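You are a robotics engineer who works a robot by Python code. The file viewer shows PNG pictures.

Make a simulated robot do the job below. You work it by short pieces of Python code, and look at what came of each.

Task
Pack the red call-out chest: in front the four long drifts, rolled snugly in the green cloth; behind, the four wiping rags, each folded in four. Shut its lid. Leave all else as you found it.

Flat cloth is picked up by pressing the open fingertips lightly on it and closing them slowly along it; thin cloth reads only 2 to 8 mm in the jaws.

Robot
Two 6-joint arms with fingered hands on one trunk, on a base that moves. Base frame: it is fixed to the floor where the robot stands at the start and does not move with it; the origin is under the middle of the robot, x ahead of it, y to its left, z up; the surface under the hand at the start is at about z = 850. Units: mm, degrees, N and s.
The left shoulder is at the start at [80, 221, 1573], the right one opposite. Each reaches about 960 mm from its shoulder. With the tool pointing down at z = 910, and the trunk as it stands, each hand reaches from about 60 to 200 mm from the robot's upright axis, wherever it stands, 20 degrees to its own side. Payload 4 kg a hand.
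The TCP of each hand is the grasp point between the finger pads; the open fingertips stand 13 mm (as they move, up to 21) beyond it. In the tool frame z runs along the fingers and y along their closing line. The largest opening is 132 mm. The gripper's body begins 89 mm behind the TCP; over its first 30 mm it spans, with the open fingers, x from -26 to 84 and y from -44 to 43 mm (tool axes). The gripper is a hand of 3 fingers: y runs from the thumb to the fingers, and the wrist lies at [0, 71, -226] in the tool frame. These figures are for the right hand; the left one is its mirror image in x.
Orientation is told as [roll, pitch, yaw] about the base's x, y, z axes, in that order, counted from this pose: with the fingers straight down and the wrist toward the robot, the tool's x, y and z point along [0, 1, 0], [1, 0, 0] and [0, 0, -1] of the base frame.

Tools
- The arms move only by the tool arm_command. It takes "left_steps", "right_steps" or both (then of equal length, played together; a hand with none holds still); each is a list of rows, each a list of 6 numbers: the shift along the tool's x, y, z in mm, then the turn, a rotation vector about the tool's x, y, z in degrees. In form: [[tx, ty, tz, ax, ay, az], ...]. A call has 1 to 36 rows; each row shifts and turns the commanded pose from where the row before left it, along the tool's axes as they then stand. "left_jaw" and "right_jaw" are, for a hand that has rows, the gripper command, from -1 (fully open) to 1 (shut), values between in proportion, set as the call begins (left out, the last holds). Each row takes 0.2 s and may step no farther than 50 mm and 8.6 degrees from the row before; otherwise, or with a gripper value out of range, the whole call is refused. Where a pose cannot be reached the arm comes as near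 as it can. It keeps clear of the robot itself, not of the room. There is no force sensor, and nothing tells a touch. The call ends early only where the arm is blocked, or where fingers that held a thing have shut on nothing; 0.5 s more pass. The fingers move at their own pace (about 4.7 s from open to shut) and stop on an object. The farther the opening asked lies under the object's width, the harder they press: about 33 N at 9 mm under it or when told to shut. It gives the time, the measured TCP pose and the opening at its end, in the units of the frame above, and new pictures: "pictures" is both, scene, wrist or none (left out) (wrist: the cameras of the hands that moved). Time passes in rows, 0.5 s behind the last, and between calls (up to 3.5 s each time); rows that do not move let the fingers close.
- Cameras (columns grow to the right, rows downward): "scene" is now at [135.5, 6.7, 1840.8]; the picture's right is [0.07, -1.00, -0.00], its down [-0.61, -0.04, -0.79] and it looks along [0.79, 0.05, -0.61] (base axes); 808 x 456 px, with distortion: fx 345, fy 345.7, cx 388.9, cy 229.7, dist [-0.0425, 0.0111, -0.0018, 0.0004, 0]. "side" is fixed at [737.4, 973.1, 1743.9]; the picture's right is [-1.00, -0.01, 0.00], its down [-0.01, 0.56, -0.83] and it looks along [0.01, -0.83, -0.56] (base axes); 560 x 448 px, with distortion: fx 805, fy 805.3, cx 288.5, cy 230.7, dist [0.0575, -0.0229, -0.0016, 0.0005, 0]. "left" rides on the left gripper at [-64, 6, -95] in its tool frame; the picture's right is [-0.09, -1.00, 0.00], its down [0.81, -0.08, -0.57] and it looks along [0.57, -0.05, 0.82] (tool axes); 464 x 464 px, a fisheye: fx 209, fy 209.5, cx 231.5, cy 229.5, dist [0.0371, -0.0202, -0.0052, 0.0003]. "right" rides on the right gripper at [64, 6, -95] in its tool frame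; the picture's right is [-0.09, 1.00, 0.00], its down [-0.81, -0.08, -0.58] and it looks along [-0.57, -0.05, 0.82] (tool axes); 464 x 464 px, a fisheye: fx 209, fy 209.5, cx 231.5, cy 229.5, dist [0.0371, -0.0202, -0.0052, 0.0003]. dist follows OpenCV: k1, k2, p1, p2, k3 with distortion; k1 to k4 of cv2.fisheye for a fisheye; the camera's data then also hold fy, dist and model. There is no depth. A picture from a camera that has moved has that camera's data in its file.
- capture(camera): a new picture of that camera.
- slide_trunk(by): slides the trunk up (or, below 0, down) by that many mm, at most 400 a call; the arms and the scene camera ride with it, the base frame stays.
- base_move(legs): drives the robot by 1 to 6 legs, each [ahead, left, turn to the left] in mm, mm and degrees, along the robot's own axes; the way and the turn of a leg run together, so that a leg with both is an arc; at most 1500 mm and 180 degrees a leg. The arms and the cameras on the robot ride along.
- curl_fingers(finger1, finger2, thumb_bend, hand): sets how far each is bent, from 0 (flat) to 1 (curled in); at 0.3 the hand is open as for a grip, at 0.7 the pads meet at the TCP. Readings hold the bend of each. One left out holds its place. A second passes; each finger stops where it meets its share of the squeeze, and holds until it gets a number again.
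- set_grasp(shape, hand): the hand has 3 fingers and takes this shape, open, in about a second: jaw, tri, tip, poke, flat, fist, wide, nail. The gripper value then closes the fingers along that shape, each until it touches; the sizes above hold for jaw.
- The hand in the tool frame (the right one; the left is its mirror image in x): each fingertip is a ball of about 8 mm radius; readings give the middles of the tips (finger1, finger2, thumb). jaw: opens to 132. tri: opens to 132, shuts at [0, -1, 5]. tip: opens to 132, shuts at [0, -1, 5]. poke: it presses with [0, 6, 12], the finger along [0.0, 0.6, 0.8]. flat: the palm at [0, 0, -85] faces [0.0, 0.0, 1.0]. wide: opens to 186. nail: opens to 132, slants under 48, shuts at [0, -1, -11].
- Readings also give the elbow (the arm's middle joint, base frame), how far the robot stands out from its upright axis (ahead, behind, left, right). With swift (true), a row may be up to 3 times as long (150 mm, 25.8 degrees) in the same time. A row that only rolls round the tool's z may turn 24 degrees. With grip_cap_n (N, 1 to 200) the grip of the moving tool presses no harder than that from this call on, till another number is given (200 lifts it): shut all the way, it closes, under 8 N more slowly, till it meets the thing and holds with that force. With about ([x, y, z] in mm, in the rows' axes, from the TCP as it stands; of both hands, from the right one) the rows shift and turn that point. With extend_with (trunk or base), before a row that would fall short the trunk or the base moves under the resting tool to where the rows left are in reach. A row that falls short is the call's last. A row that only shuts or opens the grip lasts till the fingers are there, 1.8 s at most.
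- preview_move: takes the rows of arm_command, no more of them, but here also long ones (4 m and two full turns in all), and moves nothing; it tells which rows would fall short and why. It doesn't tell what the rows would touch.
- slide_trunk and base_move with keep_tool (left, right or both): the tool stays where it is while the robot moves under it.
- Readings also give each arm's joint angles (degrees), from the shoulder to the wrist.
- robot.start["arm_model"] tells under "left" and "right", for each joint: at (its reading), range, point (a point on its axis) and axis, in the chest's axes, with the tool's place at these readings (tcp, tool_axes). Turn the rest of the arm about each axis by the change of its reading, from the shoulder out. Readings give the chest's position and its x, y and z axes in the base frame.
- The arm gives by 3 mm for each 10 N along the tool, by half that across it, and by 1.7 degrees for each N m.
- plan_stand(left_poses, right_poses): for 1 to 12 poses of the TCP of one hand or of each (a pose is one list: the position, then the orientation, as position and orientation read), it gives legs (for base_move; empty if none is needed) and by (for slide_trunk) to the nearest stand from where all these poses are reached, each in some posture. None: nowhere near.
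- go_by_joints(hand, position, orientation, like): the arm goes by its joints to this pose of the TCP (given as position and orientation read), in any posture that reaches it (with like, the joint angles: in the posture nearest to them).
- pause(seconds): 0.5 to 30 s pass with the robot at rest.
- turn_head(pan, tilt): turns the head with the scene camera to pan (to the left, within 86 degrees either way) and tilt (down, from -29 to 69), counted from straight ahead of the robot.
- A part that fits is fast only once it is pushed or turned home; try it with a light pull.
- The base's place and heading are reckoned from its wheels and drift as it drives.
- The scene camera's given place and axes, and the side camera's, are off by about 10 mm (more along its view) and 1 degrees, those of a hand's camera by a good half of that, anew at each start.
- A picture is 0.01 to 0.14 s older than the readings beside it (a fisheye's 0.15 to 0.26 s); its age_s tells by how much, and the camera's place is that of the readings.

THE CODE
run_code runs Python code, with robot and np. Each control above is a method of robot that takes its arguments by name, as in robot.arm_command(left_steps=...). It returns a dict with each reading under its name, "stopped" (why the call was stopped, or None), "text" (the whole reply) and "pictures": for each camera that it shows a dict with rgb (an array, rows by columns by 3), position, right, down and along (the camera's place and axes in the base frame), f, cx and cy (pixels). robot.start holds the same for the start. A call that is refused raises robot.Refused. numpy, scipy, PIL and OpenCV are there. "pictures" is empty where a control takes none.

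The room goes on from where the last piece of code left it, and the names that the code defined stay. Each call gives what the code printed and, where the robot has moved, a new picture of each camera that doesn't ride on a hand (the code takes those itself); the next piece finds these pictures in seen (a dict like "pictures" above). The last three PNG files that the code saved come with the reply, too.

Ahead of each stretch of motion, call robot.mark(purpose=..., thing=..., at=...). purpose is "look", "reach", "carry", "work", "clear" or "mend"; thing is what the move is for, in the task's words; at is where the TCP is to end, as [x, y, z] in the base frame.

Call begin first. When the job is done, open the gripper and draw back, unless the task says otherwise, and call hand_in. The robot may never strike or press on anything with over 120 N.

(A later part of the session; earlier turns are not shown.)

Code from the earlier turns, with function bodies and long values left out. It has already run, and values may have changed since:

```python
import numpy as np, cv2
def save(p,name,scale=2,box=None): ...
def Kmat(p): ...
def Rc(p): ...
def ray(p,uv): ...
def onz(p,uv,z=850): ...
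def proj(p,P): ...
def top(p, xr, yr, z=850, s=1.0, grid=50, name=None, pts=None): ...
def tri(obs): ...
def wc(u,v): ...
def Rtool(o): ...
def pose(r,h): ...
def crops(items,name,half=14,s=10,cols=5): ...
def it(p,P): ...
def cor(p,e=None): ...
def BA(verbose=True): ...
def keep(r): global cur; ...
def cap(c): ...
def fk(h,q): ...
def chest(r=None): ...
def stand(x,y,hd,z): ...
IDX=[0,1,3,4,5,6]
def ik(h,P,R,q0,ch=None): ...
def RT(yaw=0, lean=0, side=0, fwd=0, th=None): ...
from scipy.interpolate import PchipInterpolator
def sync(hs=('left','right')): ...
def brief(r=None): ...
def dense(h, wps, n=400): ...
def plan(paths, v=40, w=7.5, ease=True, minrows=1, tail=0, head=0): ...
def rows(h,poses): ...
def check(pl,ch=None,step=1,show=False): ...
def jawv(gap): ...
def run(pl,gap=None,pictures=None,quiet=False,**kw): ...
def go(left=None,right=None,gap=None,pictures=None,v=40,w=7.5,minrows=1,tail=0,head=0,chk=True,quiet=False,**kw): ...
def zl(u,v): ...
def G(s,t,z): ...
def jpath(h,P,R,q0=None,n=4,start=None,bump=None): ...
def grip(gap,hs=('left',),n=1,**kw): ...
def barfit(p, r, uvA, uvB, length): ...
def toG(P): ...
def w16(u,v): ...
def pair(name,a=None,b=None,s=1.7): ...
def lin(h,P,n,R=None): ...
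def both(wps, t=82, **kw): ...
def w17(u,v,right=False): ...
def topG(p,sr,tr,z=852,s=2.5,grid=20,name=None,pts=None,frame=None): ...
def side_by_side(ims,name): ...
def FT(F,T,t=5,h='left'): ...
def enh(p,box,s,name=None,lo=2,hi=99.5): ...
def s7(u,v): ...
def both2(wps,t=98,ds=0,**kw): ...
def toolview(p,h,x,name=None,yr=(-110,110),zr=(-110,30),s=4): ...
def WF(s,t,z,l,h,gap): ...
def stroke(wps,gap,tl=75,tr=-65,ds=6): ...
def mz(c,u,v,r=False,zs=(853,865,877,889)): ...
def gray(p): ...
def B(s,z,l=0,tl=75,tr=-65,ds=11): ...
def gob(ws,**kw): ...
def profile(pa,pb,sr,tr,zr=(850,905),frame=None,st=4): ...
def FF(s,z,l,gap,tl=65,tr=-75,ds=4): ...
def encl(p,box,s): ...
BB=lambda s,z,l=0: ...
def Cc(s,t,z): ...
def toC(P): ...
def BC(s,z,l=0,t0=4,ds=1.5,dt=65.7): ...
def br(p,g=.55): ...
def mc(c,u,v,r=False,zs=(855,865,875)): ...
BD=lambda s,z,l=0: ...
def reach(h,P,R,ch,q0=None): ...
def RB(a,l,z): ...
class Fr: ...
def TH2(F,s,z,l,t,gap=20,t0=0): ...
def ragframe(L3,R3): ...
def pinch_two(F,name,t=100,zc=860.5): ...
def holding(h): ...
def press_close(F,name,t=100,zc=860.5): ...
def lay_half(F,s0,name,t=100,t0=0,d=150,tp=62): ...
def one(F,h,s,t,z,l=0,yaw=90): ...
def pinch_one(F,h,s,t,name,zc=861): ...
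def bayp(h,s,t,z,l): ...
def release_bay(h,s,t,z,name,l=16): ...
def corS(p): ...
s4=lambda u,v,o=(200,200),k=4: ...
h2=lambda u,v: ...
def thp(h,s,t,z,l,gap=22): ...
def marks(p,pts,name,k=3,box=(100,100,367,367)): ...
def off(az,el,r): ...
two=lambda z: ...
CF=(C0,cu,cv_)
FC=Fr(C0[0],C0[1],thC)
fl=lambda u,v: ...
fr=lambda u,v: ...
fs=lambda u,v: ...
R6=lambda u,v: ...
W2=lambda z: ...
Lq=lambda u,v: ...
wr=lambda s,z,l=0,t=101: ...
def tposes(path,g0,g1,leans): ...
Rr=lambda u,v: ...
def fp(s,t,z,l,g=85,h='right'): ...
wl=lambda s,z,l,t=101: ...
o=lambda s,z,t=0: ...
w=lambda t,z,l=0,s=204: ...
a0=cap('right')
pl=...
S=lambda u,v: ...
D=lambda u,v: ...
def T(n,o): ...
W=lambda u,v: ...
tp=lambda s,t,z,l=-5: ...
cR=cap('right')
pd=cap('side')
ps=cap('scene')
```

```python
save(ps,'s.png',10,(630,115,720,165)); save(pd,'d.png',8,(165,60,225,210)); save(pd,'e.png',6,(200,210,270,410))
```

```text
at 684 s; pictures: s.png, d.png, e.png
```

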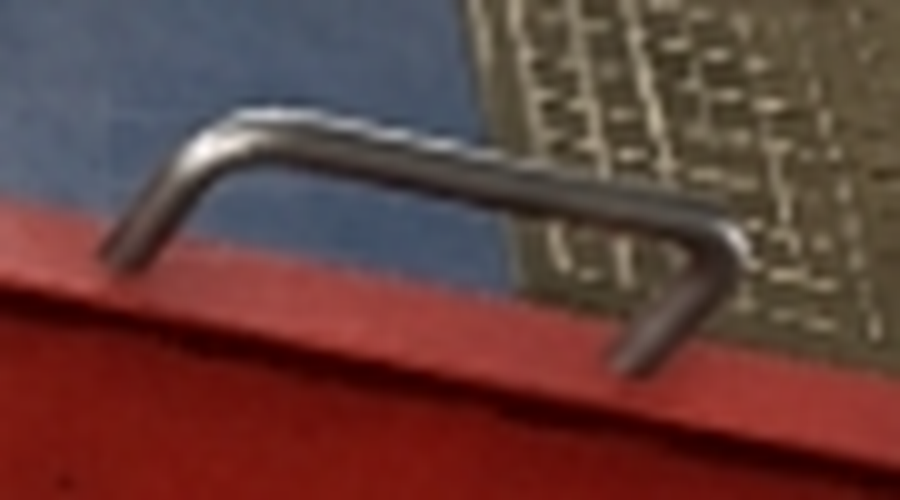

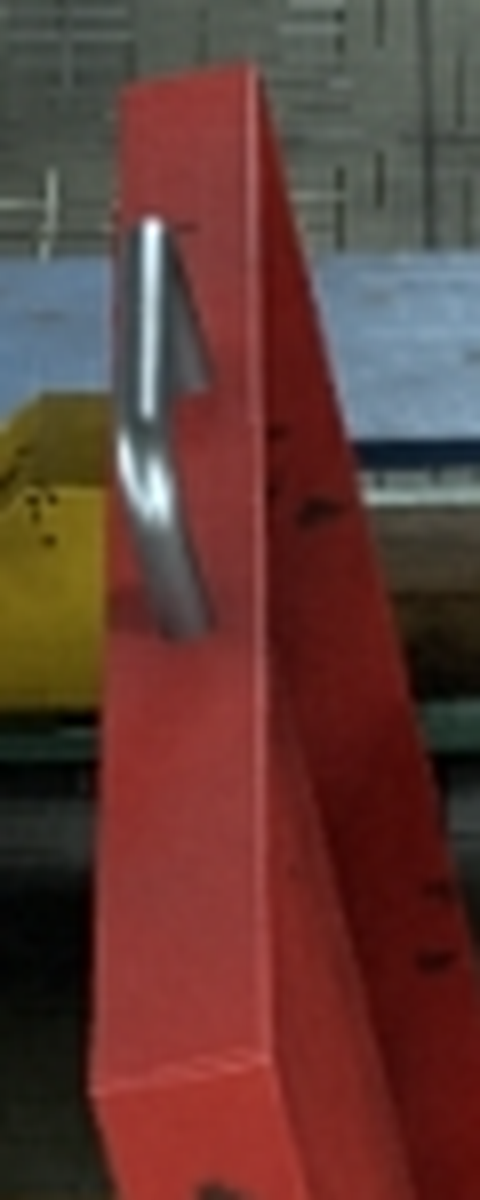

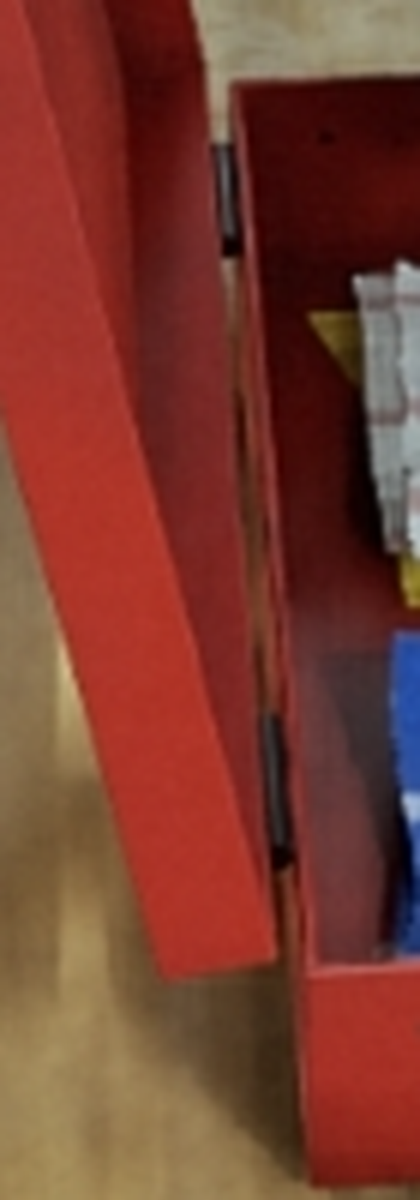

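```python
S=lambda u,v:s4(u,v,(630,115),10); D=lambda u,v:s4(u,v,(165,60),8); E=lambda u,v:s4(u,v,(200,210),6); S3=lambda u,v:s4(u,v,(480,100),3); D4=lambda u,v:s4(u,v,(220,190),4); R22=lambda u,v:np.array([(u+.5)/2.2-.5,(v+.5)/2.2-.5])
cs,cd,cr=cor(ps),corS(pd),cor(cR)
T('foot L',[(cs,S(120,262)),(cd,D(187,628))])
T('foot R',[(cs,S(628,368)),(cd,D(192,385))])
T('bar L',[(cs,S(225,128)),(cd,D(142,465))])
T('bar R',[(cs,S(742,232)),(cd,D(152,225))])
T('lid TL in',[(cs,S3(266,98)),(cd,D(268,1052))])
T('lid TL out',[(cs,S3(263,69)),(cd,D(92,1092))])
T('lid TR in',[(cs,S3(878,215)),(cd,D(253,63))])
T('lid TR out',[(cs,S3(862,189)),(cd,D(122,92))])
T('lid BL in',[(cs,S3(110,375)),(cd,E(276,960)),(cr,R22(915,563))])
T('rim BL',[(cs,S3(106,391)),(cd,E(312,972))])
T('rim FL',[(cs,S3(77,727)),(cd,D4(948,680))])
T('rim FR',[(cs,S3(598,856)),(cd,D4(721,107))])
T('hinge L a',[(cs,S3(152,394)),(cd,E(283,862))])
T('hinge L b',[(cs,S3(208,405)),(cd,E(272,718)),(cr,R22(830,571))])
T('hinge R a',[(cs,S3(448,458)),(cd,E(232,250)),(cr,R22(472,608))])
```

```text
foot L [ 382.5   58.3 1235.5] [[0.4, -0.3], [0.3, 0.5]]
foot R [ 382.4  -40.5 1235.6] [[0.2, -0.1], [0.1, 0.2]]
bar L [ 388.4   57.6 1266.3] [[0.3, -0.2], [0.2, 0.4]]
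bar R [ 387.6  -38.3 1268. ] [[0.3, -0.3], [0.2, 0.4]]
lid TL in [ 368.2  201.6 1232.9] [[1.2, -1.2], [1.3, 2.1]]
lid TL out [ 396.3  204.  1230.3] [[0.5, -0.5], [0.5, 0.8]]
lid TR in [ 370.5 -186.7 1238.3] [[0.3, -0.2], [0.1, 0.3]]
lid TR out [ 397.6 -188.4 1232.6] [[-0.0, 0.0], [-0.0, -0.0]]
lid BL in [316.9 203.5 934.2] [[0.1, 0.4], [-0.5, 0.2], [0.3, 0.3]]
rim BL [306.5 202.7 927.3] [[0.5, -0.4], [0.8, 0.9]]
rim FL [  2.5 198.3 925.8] [[-0.2, 0.2], [-0.3, -0.3]]
rim FR [   5.1 -189.2  931.8] [[-0.2, 0.1], [-0.1, -0.2]]
hinge L a [312.3 163.3 928.9] [[0.1, -0.1], [0.1, 0.2]]
hinge L b [310.6 116.4 935. ] [[-0.3, -0.1], [1.4, 0.4], [-1.0, 1.5]]
hinge R a [314.2 -98.3 931.5] [[0.3, 0.7], [-0.4, 0.2], [0.6, 1.0]]
at 684 s; pictures: none, as the robot has not moved
```

```python
HS,HZ,RAD,A0,TB=312.5,931.,344.4,102.7,9.
def bar(a): return FC(HS-RAD*np.cos(np.radians(a)),TB,HZ+RAD*np.sin(np.radians(a)))
def lidpose(a,phi,yaw=0,back=0,d=0):
    R=RT(yaw,0,0,phi,th=FC.th); return (bar(a)-R@np.array([0,0,back+d]),R)
for yaw in(0,180):
  for p0,p1 in[(30,80),(45,80),(20,75)]:
    P0=lidpose(A0,p0,yaw)
    pre=[(FC(200,-40,1120),RT((90+yaw)/2,0,0,p0/2,th=8.2)),(FC(270,0,1280),RT((90+7*yaw)/8,0,0,p0*.9,th=8.2)),lidpose(A0,p0,yaw,50),P0]
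    pl=plan({'right':pre+[lidpose(a,p0+(p1-p0)*(A0-a)/100,yaw) for a in np.linspace(A0-10,2.7,10)]},35,7.5)
    print(yaw,p0,p1,end=''); check(pl)
```

```text
0 30 80 check right 34 rows err 109.8 jump 13 min [  18.  -31.   92.  -38. -116. -117.] max [ 89.  39. 146.  41. -81. -21.]
0 45 80 check right 34 rows err 74.1 jump 11 min [  19.  -31.   94.  -36. -116. -117.] max [ 89.  36. 145.  41. -81. -18.]
0 20 75 check right 34 rows err 132.0 jump 15 min [  16.  -30.   84.  -40. -116. -117.] max [ 85.  43. 146.  35. -81. -25.]
180 30 80 check right 34 rows err 81.5 jump 92 min [  17.  -40.   74.  -83.  -89. -172.] max [ 96.  33. 145.  11. 111. -80.]
180 45 80 check right 34 rows err 74.4 jump 100 min [  16.  -30.   74.  -89.  -88. -172.] max [ 96.  21. 142.  10. 111. -72.]
180 20 75 check right 34 rows err 85.1 jump 91 min [  17.  -43.   79.  -85.  -93. -172.] max [ 97.  40. 147.  12. 108. -81.]
at 684 s; pictures: none, as the robot has not moved
```

```python
print([(j['range']) for j in robot.start['arm_model']['right']['joints']] if 'joints' in robot.start['arm_model']['right'] else robot.start['arm_model']['right'].keys())
q0=np.array(cur['right_joint angles'])
def grid(yaw,ch=None,seed=None):
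    for a in(102.7,85,65,45,25,2.7):
        out=[]
        for phi in(0,15,30,45,60,75,90,105):
            P,R=lidpose(a,phi,yaw); best=None
            for sd in seed:
                q=q0.copy(); q[IDX]=sd
                q2,e,el,wr=ik('right',P,R,q,ch)
                if best is None or e<best[0]-.5: best=(e,q2[IDX])
            out.append('%d:%s'%(phi,'-' if best[0]>2 else ','.join('%d'%x for x in best[1])))
        print(a,' | '.join(out))
print('yaw0'); grid(0,None,[(20,20,90,0,-80,-20)])
print('yaw180'); grid(180,None,[(20,20,90,-30,-50,-160),(20,0,110,-60,-40,-120),(20,0,110,40,-40,160),(20,0,110,0,30,160)])
```

```text
dict_keys(['at', 'range', 'point', 'axis', 'slides', 'tcp', 'tool_axes'])
yaw0
102.7 0:- | 15:- | 30:- | 45:- | 60:20,33,102,8,-116,-16 | 75:22,25,107,13,-100,-16 | 90:23,17,109,18,-80,-19 | 105:24,12,105,26,-58,-25
85 0:- | 15:- | 30:- | 45:- | 60:- | 75:28,14,126,17,-109,-18 | 90:30,5,127,23,-87,-22 | 105:31,0,122,32,-65,-29
65 0:- | 15:- | 30:- | 45:- | 60:- | 75:40,-1,140,23,-110,-26 | 90:44,-10,138,32,-88,-33 | 105:45,-16,132,45,-67,-44
45 0:- | 15:- | 30:- | 45:- | 60:- | 75:57,-19,143,29,-101,-46 | 90:63,-25,137,43,-85,-57 | 105:66,-28,128,60,-74,-70
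25 0:- | 15:- | 30:- | 45:- | 60:64,-25,138,18,-103,-59 | 75:75,-29,132,33,-92,-71 | 90:83,-30,123,49,-87,-83 | 105:86,-29,112,65,-84,-94
2.7 0:- | 15:- | 30:48,-20,122,-7,-108,-50 | 45:60,-26,123,4,-93,-60 | 60:73,-29,118,19,-83,-75 | 75:85,-29,110,35,-80,-91 | 90:93,-26,99,50,-82,-105 | 105:96,-21,84,64,-84,-117
yaw180
102.7 0:17,49,81,11,-92,166 | 15:19,40,95,16,-82,166 | 30:21,31,104,21,-68,163 | 45:22,22,108,30,-51,157 | 60:24,15,108,48,-32,140 | 75:24,11,103,-84,22,-85 | 90:23,10,94,-35,33,-133 | 105:22,13,80,-16,54,-151
85 0:21,38,106,14,-106,167 | 15:24,30,116,19,-94,167 | 30:26,21,124,26,-79,164 | 45:29,11,127,34,-60,157 | 60:31,3,126,52,-40,141 | 75:31,-1,120,-89,28,-75 | 90:30,-3,111,-44,34,-119 | 105:28,-1,99,-20,51,-142
65 0:27,24,127,19,-114,165 | 15:32,16,135,26,-100,164 | 30:37,6,140,35,-82,159 | 45:41,-4,140,48,-63,148 | 60:44,-13,137,-109,47,-52 | 75:45,-17,129,-76,42,-84 | 90:44,-18,119,-46,48,-113 | 105:40,-15,108,-25,61,-132
45 0:36,6,139,24,-109,158 | 15:43,-3,144,35,-94,153 | 30:52,-13,145,49,-78,142 | 45:59,-21,141,69,-67,125 | 60:65,-27,134,-87,64,-74 | 75:66,-28,125,-65,66,-93 | 90:64,-27,114,-46,72,-109 | 105:57,-23,102,-29,81,-122
25 0:45,-13,138,27,-94,143 | 15:56,-21,139,43,-83,132 | 30:68,-27,136,63,-78,116 | 45:78,-30,130,-96,80,-79 | 60:85,-30,120,-80,85,-90 | 75:86,-28,109,-65,91,-99 | 90:83,-25,96,-50,97,-108 | 105:75,-20,82,-35,105,-117
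2.7 0:51,-23,123,31,-75,126 | 15:64,-27,122,51,-72,108 | 30:77,-29,116,70,-77,91 | 45:88,-28,107,-94,88,-101 | 60:95,-24,94,-82,98,-109 | 75:96,-19,79,-71,108,-115 | 90:- | 105:-
at 684 s; pictures: none, as the robot has not moved
```

```python
for sb,tb,zc in[(-490,232,1508),(-520,232,1508)]:
    b=FC(sb,tb,0); ch=stand(b[0],b[1],8.2,zc); print(b.round())
    grid(0,ch,[(0,20,90,0,-80,0)])
print(chest())
```

```text
[21. 42.  0.]
102.7 0:- | 15:- | 30:- | 45:0,64,46,0,-106,0 | 60:0,51,66,0,-99,0 | 75:0,42,77,0,-84,0 | 90:0,34,80,0,-65,0 | 105:0,30,77,0,-43,0
85 0:- | 15:- | 30:- | 45:- | 60:0,37,96,0,-114,0 | 75:0,28,103,0,-97,0 | 90:0,20,105,0,-76,0 | 105:0,15,102,0,-53,0
65 0:- | 15:- | 30:- | 45:- | 60:- | 75:0,11,124,0,-101,0 | 90:0,2,124,0,-77,0 | 105:0,-3,120,0,-51,0
45 0:- | 15:- | 30:- | 45:- | 60:0,1,133,0,-114,0 | 75:0,-9,134,0,-90,0 | 90:0,-17,131,0,-64,0 | 105:0,-21,124,0,-37,0
25 0:- | 15:- | 30:- | 45:- | 60:0,-17,132,0,-95,0 | 75:0,-26,130,0,-69,0 | 90:0,-31,123,0,-42,-1 | 105:0,-31,113,2,-17,-2
2.7 0:- | 15:- | 30:0,-8,112,0,-114,0 | 45:0,-17,116,0,-94,0 | 60:0,-25,116,0,-71,0 | 75:0,-30,111,0,-46,0 | 90:0,-30,101,1,-20,-2 | 105:0,-27,87,-10,4,10
[-8. 38.  0.]
102.7 0:- | 15:- | 30:- | 45:0,76,22,0,-94,0 | 60:0,57,55,0,-93,0 | 75:0,47,67,0,-80,0 | 90:0,39,72,0,-61,0 | 105:0,35,68,0,-39,0
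85 0:- | 15:- | 30:- | 45:- | 60:0,41,89,0,-110,0 | 75:0,32,97,0,-94,0 | 90:0,24,99,0,-74,0 | 105:0,19,96,0,-51,0
65 0:- | 15:- | 30:- | 45:- | 60:- | 75:0,15,119,0,-99,0 | 90:0,6,119,0,-76,0 | 105:0,1,115,0,-51,0
45 0:- | 15:- | 30:- | 45:- | 60:0,5,128,0,-113,0 | 75:0,-4,130,0,-90,0 | 90:0,-12,127,0,-65,0 | 105:0,-16,120,0,-39,0
25 0:- | 15:- | 30:- | 45:- | 60:0,-12,128,0,-96,0 | 75:0,-21,127,0,-71,0 | 90:0,-26,121,0,-45,0 | 105:0,-26,111,1,-19,-1
2.7 0:- | 15:- | 30:0,-3,107,0,-114,0 | 45:0,-13,112,0,-95,0 | 60:0,-20,113,0,-72,0 | 75:0,-25,108,0,-47,0 | 90:0,-26,99,1,-22,-1 | 105:0,-23,85,-14,2,14
(array([ 166.7,  246.6, 1508.3]), array([[ 9.909e-01, -1.347e-01,  2.200e-03],
       [ 1.347e-01,  9.909e-01,  0.000e+00],
       [-2.200e-03,  3.000e-04,  1.000e+00]]))
at 684 s; pictures: none, as the robot has not moved
```

```python
robot.mark(purpose='reach',thing='lid of the red call-out chest',at=bar(A0).round().tolist())
r=keep(robot.base_move(legs=[[-168,-184,0.3]])); sync(); brief()
ps=r['pictures']['scene']; ps['cam']='scene'
topG(ps,(-40,350),(-240,240),926,2.2,20,'t.png',frame=CF); save(ps,'s.png',2)
```

```text
t 686.7 stopped: None base [21.3, 40.4, 8.1] chest z 1508.3
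  left [497.7, 396.7, 989.4] [0.1, -0.1, -144.3] gap 23.1 meas-cmd [0. 0. 0.] q [5.0, 1.0, 110.0, -15.0, -73.0, -158.0] tips [[-11.8, 18.8, 4.8], [11.6, 18.9, 5.1], [0.8, -20.4, 4.0]]
  right [599.6, -359.5, 1010.9] [-0.2, 0.0, 98.5] gap 22.5 meas-cmd [0. 0. 0.] q [23.0, 15.0, 95.0, -36.0, -91.0, -120.0] tips [[11.1, 19.2, 5.4], [-11.8, 18.5, 5.1], [-0.6, -20.4, 4.7]]
at 687 s; pictures: scene, side, t.png, s.png
```

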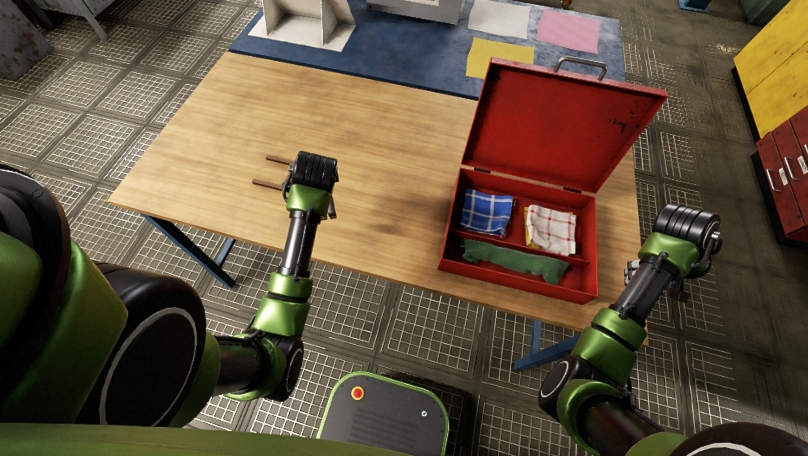

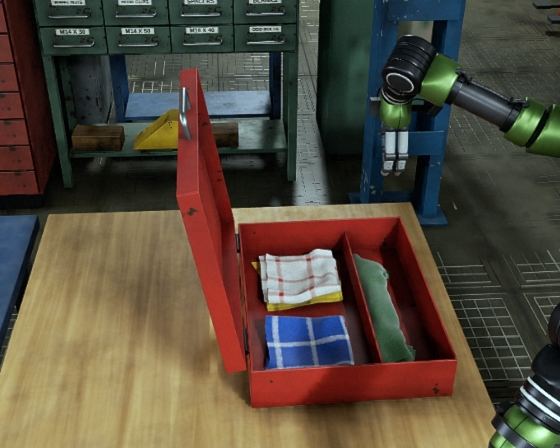

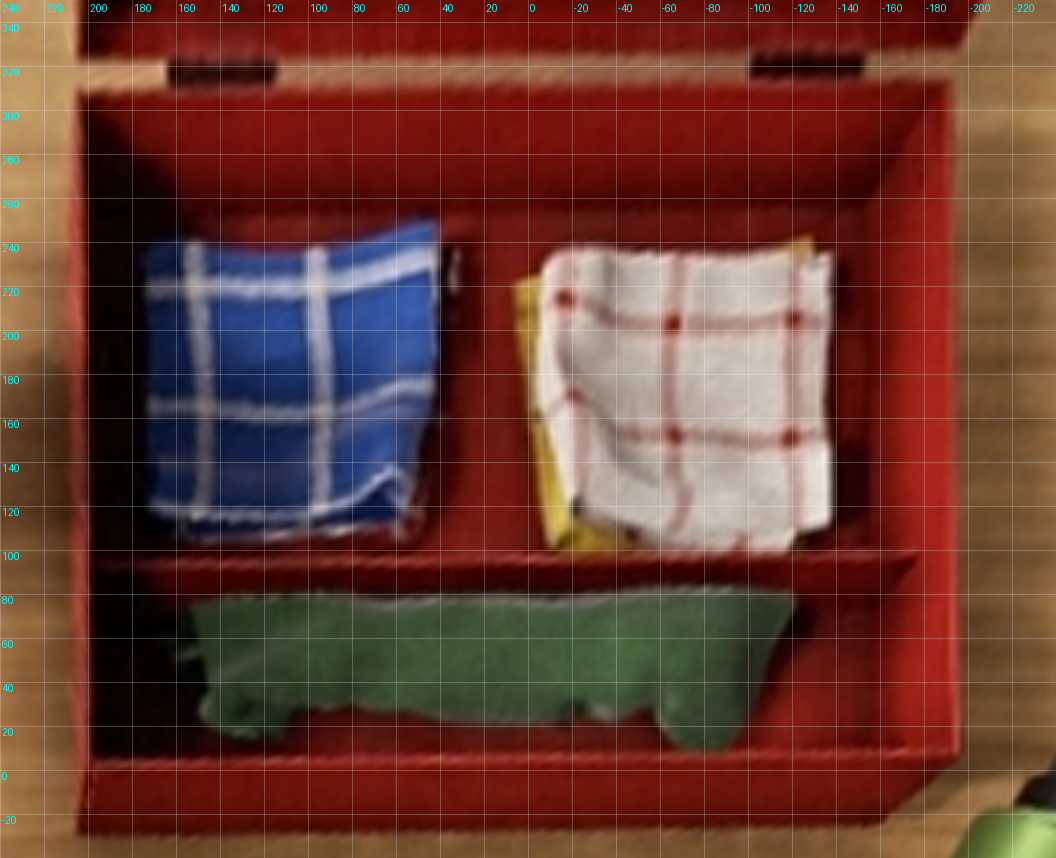

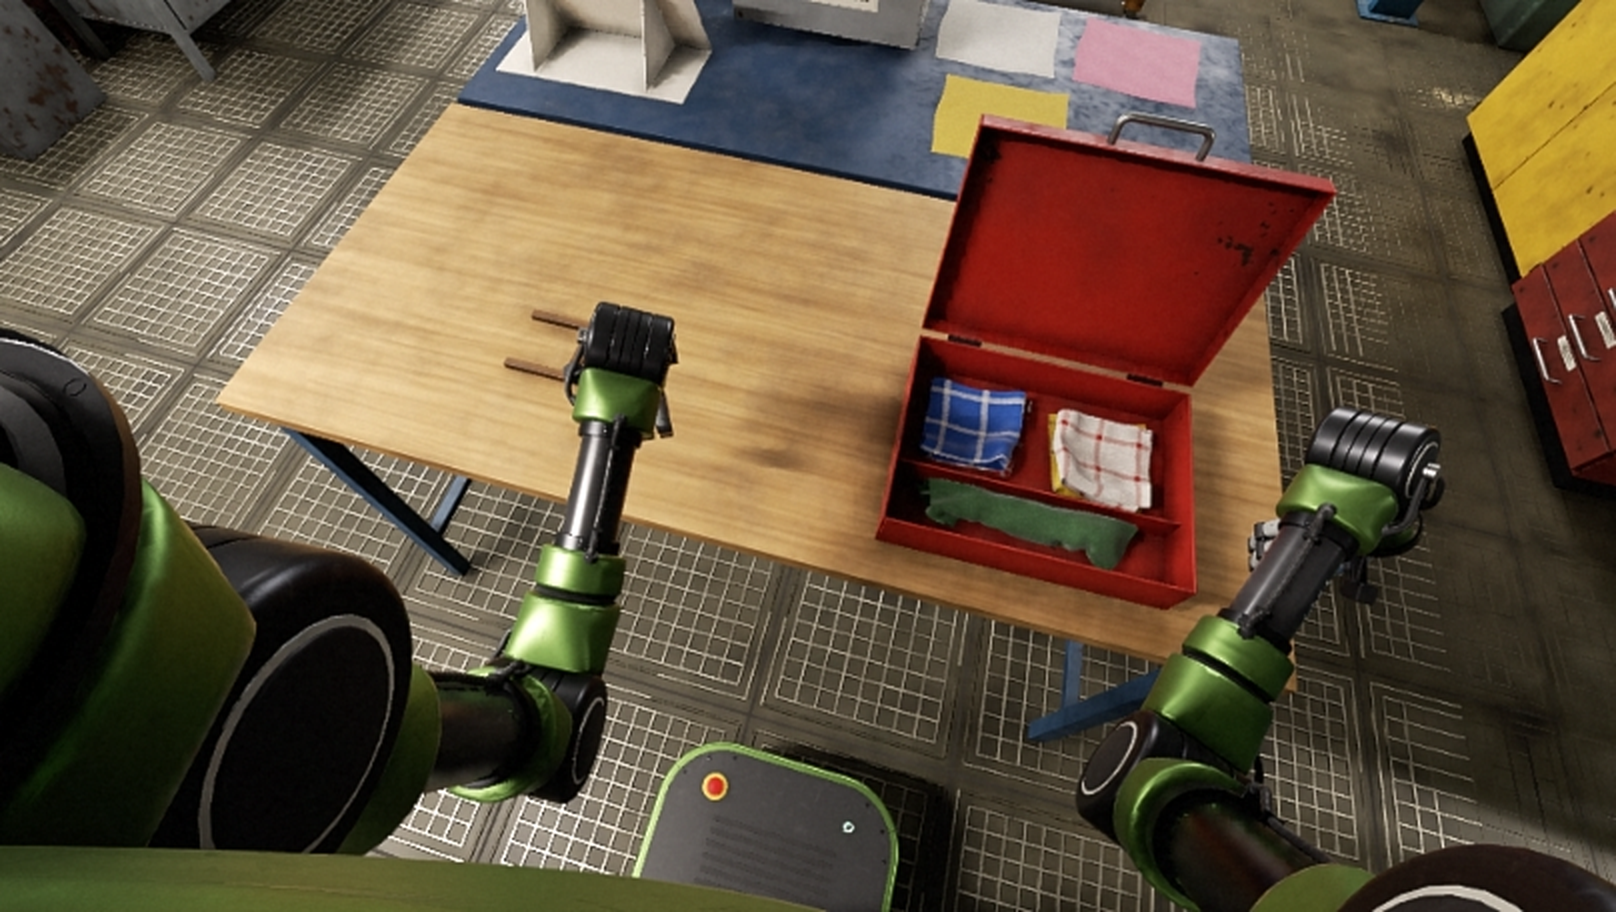

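```python
pre=lidpose(A0,53,0,45)
pts=[(FC(85,-150,1110),RT(62,0,0,24,th=8.2)),(FC(190,-45,1235),RT(25,0,0,52,th=8.2)),(FC(300,5,1295),RT(3,0,0,57,th=8.2)),pre]
go(right=pts,v=38,w=8,gap=21)
cR=cap('right'); marks(cR,[bar(A0),bar(A0)+FC(0,40,0)-FC(0,0,0),bar(A0)-FC(0,40,0)+FC(0,0,0)],'r.png',3,(70,40,400,380))
pd=cap('side'); save(pd,'d.png',6,(150,20,310,180))
ps=cap('scene')
```

```text
check right 17 rows err 16.9 jump 12 min [  -0.   15.   72.  -36. -116. -117.] max [ 22.  54. 114.  -0. -93.   0.]
Traceback (most recent call last):
  File "code257", line 3, in <module>
    go(right=pts,v=38,w=8,gap=21)
    ~~^^^^^^^^^^^^^^^^^^^^^^^^^^^
  File "code8", line 77, in go
    if chk and not check(pl): raise RuntimeError('path not reachable')
                              ^^^^^^^^^^^^^^^^^^^^^^^^^^^^^^^^^^^^^^^^
RuntimeError: path not reachable
at 687 s; pictures: none, as the robot has not moved
```

```python
pre=lidpose(A0,55,0,45)
pts=[(FC(90,-155,1105),RT(64,0,0,30,th=8.2)),(FC(200,-50,1225),RT(28,0,0,62,th=8.2)),(FC(305,5,1285),RT(4,0,0,63,th=8.2)),pre]
go(right=pts,v=38,w=8,gap=21)
cR=cap('right'); marks(cR,[bar(A0),bar(A0)+FC(0,40,0)-FC(0,0,0),bar(A0)-FC(0,40,0)+FC(0,0,0)],'r.png',3,(70,40,400,380))
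pd=cap('side'); save(pd,'d.png',6,(150,20,310,180))
ps=cap('scene')
```

```text
check right 17 rows err 0.0 jump 12 min [  -0.   13.   74.  -35. -112. -117.] max [ 22.  52. 115.  -0. -92.   0.]
t 690.7 stopped: None base [21.3, 40.4, 8.1] chest z 1508.3
  left [496.7, 396.5, 989.9] [0.1, -0.1, -144.3] gap 23.1 meas-cmd [-1.  -0.2  0.5] q [5.0, 0.0, 110.0, -15.0, -73.0, -158.0] tips [[-11.8, 18.8, 4.8], [11.6, 18.9, 5.1], [0.8, -20.4, 4.0]]
  right [885.4, -58.7, 1293.1] [0.0, -54.9, 8.1] gap 21.4 meas-cmd [-0.5 -0.3  0.3] q [-0.0, 52.0, 76.0, 0.0, -112.0, 0.0] tips [[12.0, 17.7, 4.6], [-11.8, 18.5, 5.1], [0.3, -18.7, 3.8]]
at 691 s; pictures: scene, side, r.png, d.png
```

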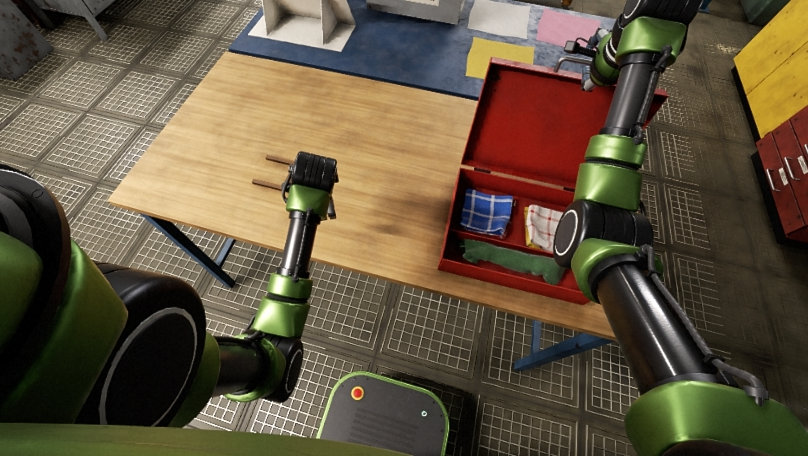

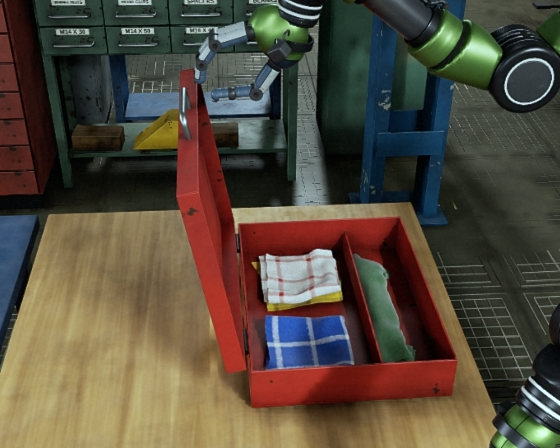

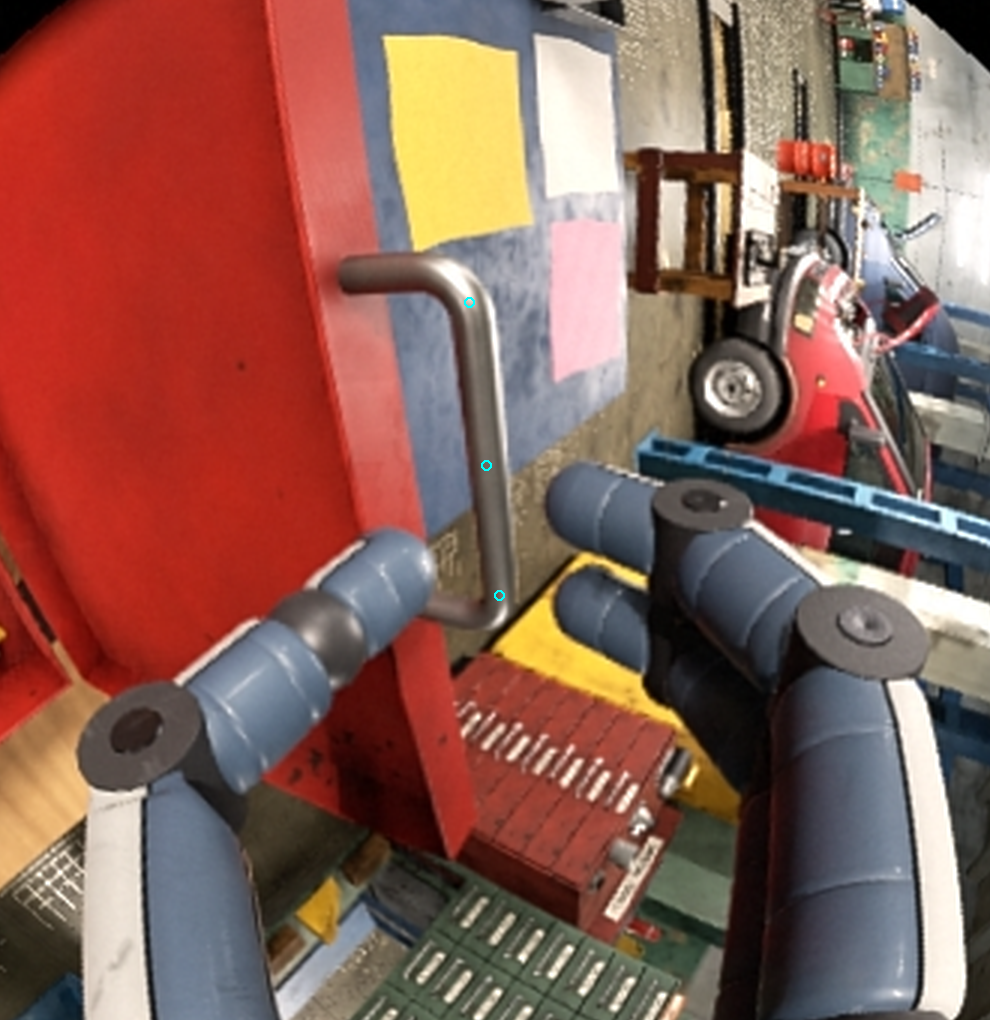

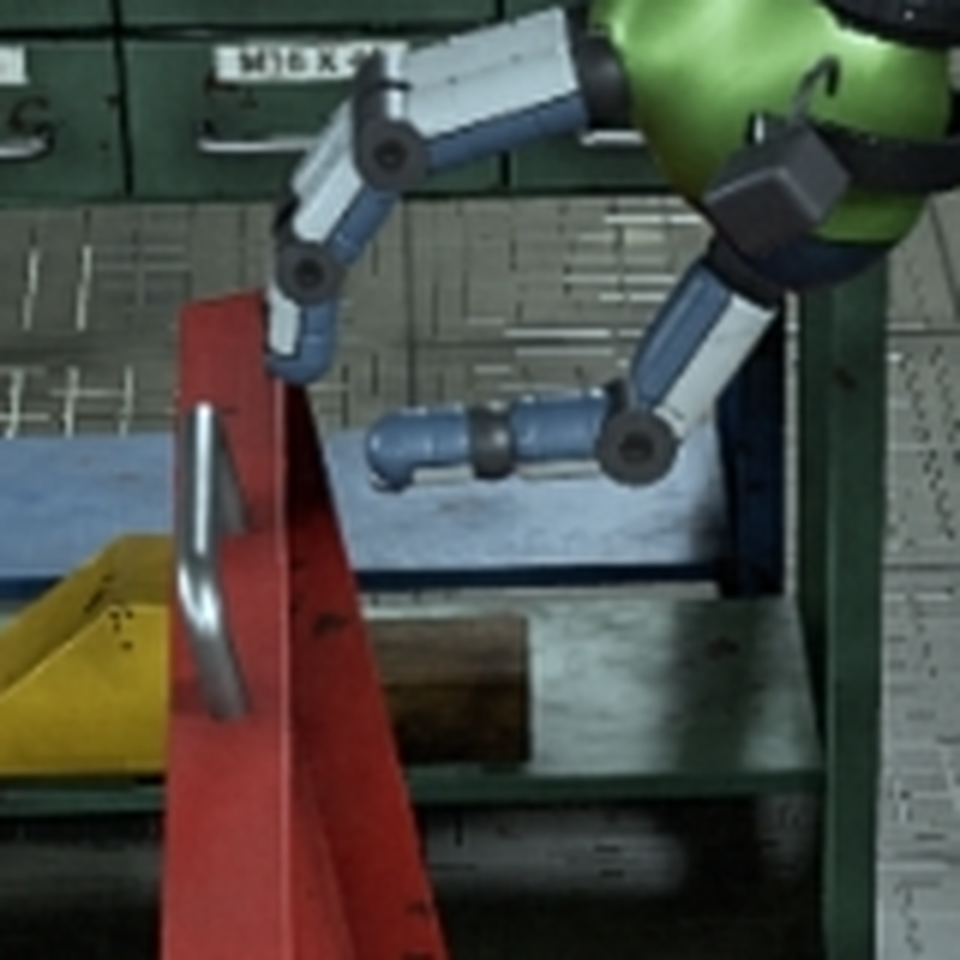

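```python
go(right=[lidpose(A0,54,0,15),lidpose(A0,53,0,0.5)],v=10,quiet=True)
a0=cap('right')
grip(0,('right',),n=5,grip_cap_n=18)
print(holding('right'))
cR=cap('right'); pair('r.png',a0,cR)
pd=cap('side'); save(pd,'d.png',6,(150,20,310,180))
```

```text
check right 6 rows err 0.0 jump 4 min [  -0.   53.   58.   -0. -110.    0.] max [  -0.   58.   73.   -0. -103.    0.]
t 695.2 stopped: None base [21.3, 40.4, 8.1] chest z 1508.2
  left [497.1, 396.5, 989.6] [0.1, -0.1, -144.3] gap 23.1 meas-cmd [-0.6 -0.2  0.2] q [5.0, 0.0, 110.0, -15.0, -73.0, -158.0] tips [[-11.8, 18.8, 4.8], [11.6, 18.9, 5.1], [0.8, -20.4, 4.0]]
  right [921.5, -53.2, 1266.6] [0.1, -53.0, 8.1] gap 6.6 meas-cmd [-0.4 -0.  -0.7] q [-0.0, 57.0, 61.0, 0.0, -105.0, 0.0] tips [[12.5, 9.0, 5.6], [-11.7, 9.0, 4.5], [0.1, -11.0, 3.5]]
20.0
at 695 s; pictures: scene, side, r.png, d.png
```

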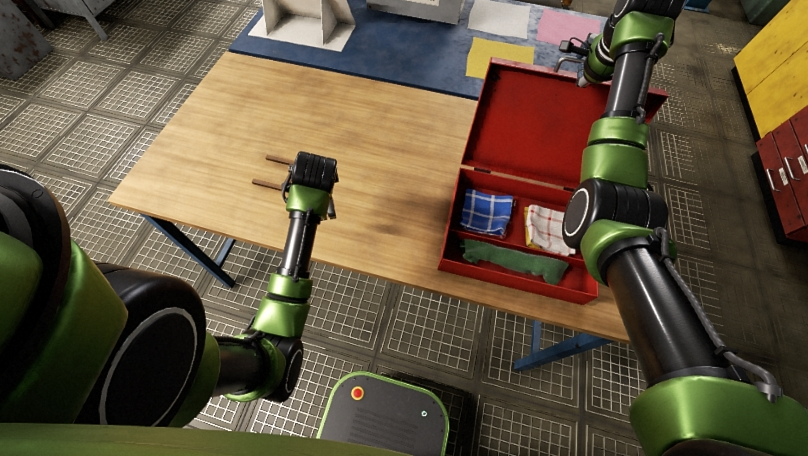

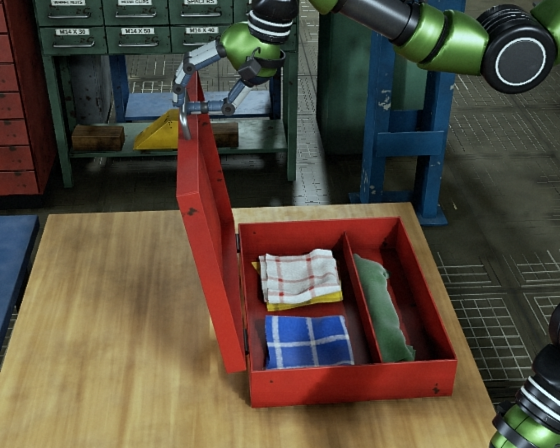

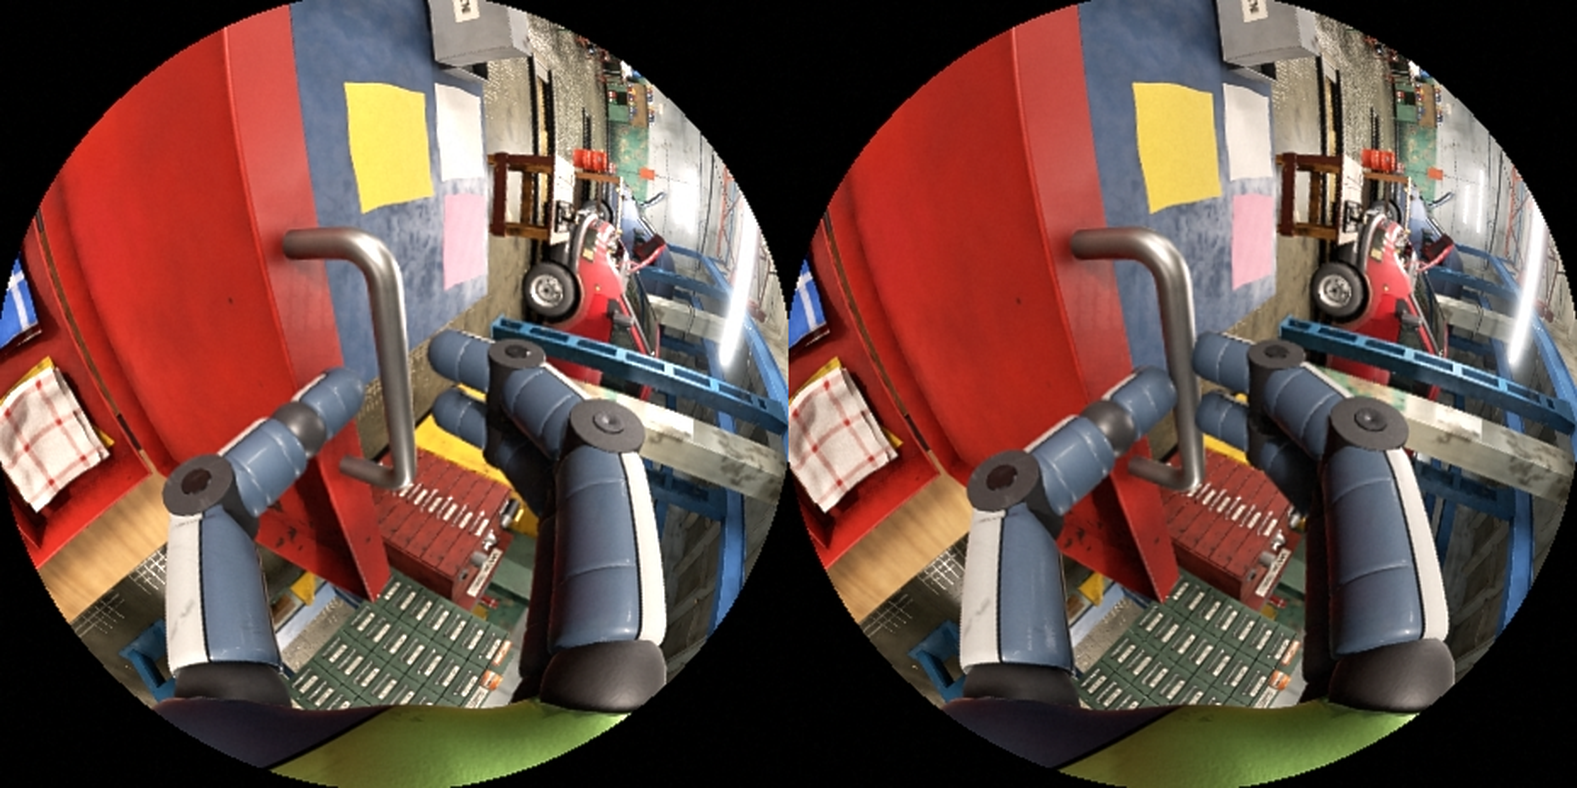

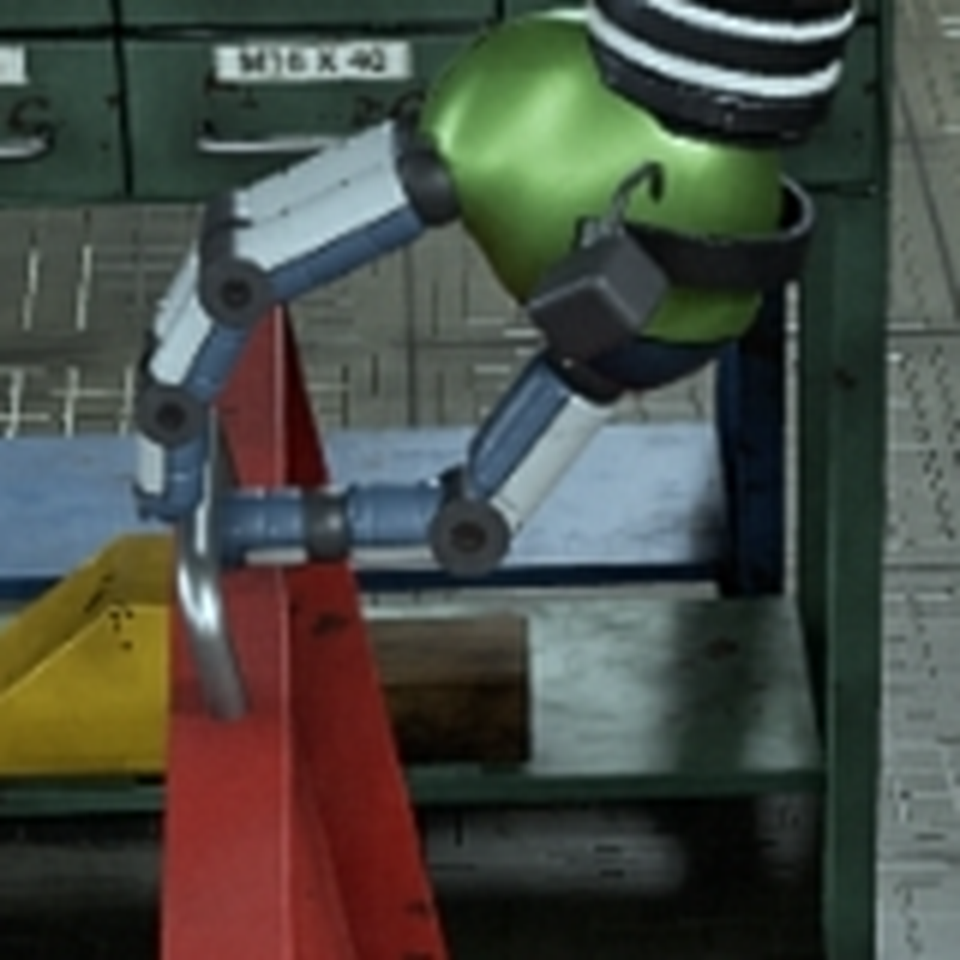

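```python
PHI=PchipInterpolator([2.7,25,45,65,85,102.7],[82,80,76,71,63,53])
lp=lambda a:lidpose(a,float(PHI(a)),0,0.5)
pd0=pd
robot.mark(purpose='work',thing='lid of the red call-out chest',at=bar(2.7).round().tolist())
go(right=[lp(a) for a in(100,97,94)],v=12)
print(holding('right'))
cR=cap('right'); save(cR,'r.png',2)
pd=cap('side')
im=np.hstack([pd0['rgb'][200:430,220:480],pd['rgb'][200:430,220:480]]); save(im,'d.png',2.5)
g=lambda p:cv2.cvtColor(p['rgb'][350:420,250:470],cv2.COLOR_RGB2GRAY).astype(np.float32)
print('chest shift px',cv2.phaseCorrelate(g(pd0),g(pd)))
```

```text
check right 6 rows err 0.0 jump 5 min [  -0.   46.   61.   -0. -109.    0.] max [  -0.   56.   81.   -0. -104.    0.]
t 697.5 stopped: None base [21.3, 40.4, 8.1] chest z 1508.2
  left [497.6, 396.1, 989.6] [0.0, -0.1, -144.3] gap 23.1 meas-cmd [-0.1 -0.6  0.2] q [5.0, 0.0, 110.0, -15.0, -73.0, -158.0] tips [[-11.8, 18.8, 4.8], [11.6, 18.9, 5.1], [0.8, -20.4, 4.0]]
  right [870.5, -61.2, 1274.6] [0.0, -58.2, 8.0] gap 5.9 meas-cmd [-0.3 -0.6 -0.2] q [-0.0, 46.0, 83.0, -0.0, -110.0, 0.0] tips [[12.5, 9.0, 5.6], [-11.7, 9.0, 4.5], [0.2, -12.0, 3.9]]
21.0
chest shift px ((0.5200705687641829, 0.011745478021637723), 0.9693036562130775)
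at 697 s; pictures: scene, side, r.png, d.png
```

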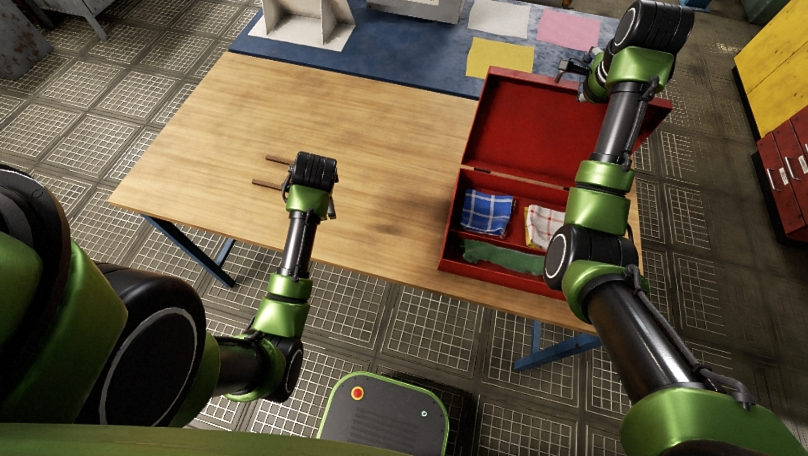

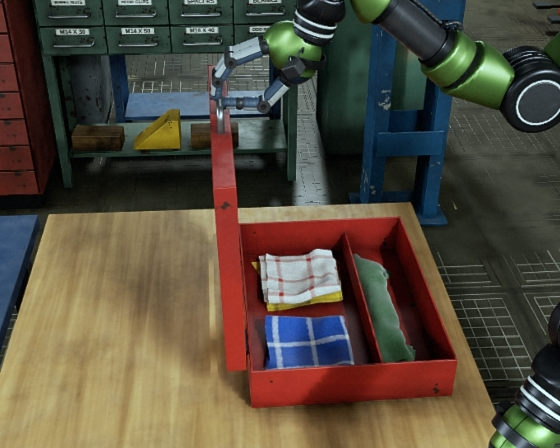

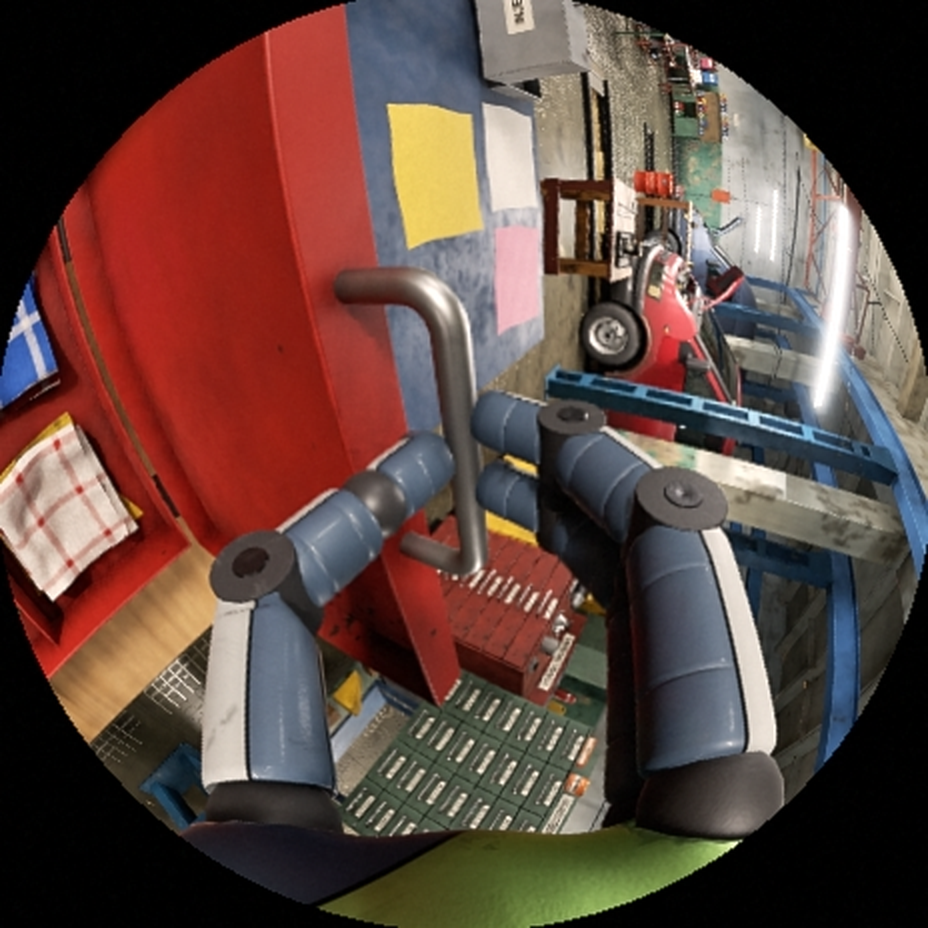

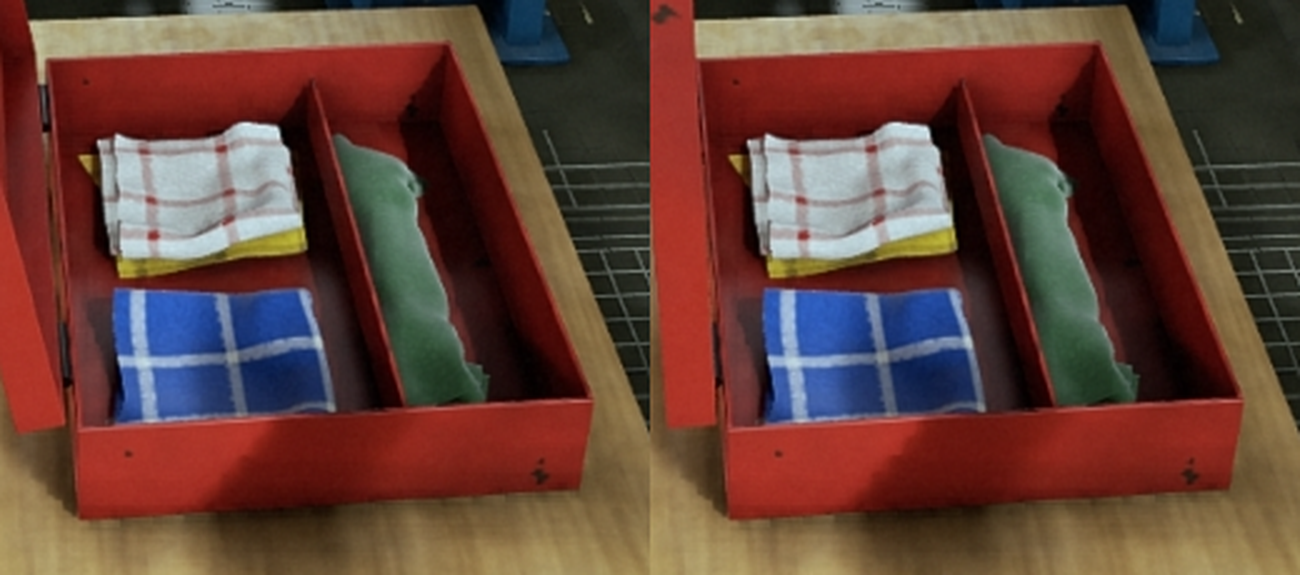

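```python
def lp(a):
    P,R=lidpose(a,float(PHI(max(a,2.7))),0,0.5); s=HS-RAD*np.cos(np.radians(a))
    return (P+(FC(0,-(388-s)*0.0096,0)-FC(0,0,0)),R)
pl=plan({'right':[lp(a) for a in np.arange(89,8,-5.)]},22,7.5); check(pl)
pv=robot.preview_move(right_steps=rows('right',pl['right'])); print(pv.get('text',pv)[:400])
run(pl)
print(holding('right'))
cR=cap('right'); save(cR,'r.png',2)
pd=cap('side'); save(pd,'d.png',3,(220,170,560,448))
print('chest shift px',cv2.phaseCorrelate(g(pd0),g(pd)))
```

```text
check right 25 rows err 0.0 jump 7 min [  -0.  -32.   85.   -0. -112.   -2.] max [  1.  44. 135.   1. -41.   0.]
every row is in reach
right fingertips at the last pose, as now bent (base frame): [[515.0, -103.0, 993.0], [518.0, -127.0, 993.0], [512.0, -116.0, 973.0]]
t 703.0 stopped: None base [21.3, 40.4, 8.1] chest z 1508.2
  left [495.4, 396.2, 990.7] [0.1, 0.0, -144.3] gap 23.1 meas-cmd [-2.3 -0.5  1.3] q [5.0, 1.0, 109.0, -15.0, -73.0, -158.0] tips [[-11.8, 18.8, 4.8], [11.6, 18.9, 5.1], [0.8, -20.4, 4.0]]
  right [501.9, -116.6, 987.1] [0.5, -81.5, 7.7] gap 1.5 meas-cmd [-8.9 -0.1  2.2] q [1.0, -33.0, 116.0, 1.0, -41.0, -2.0] tips [[11.9, 6.1, 3.7], [-11.7, 4.4, 3.4], [0.4, -8.9, 3.6]]
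14.15
chest shift px ((0.5945056017708907, 0.2136776775745659), 0.5787276786050679)
at 703 s; pictures: scene, side, r.png, d.png
```

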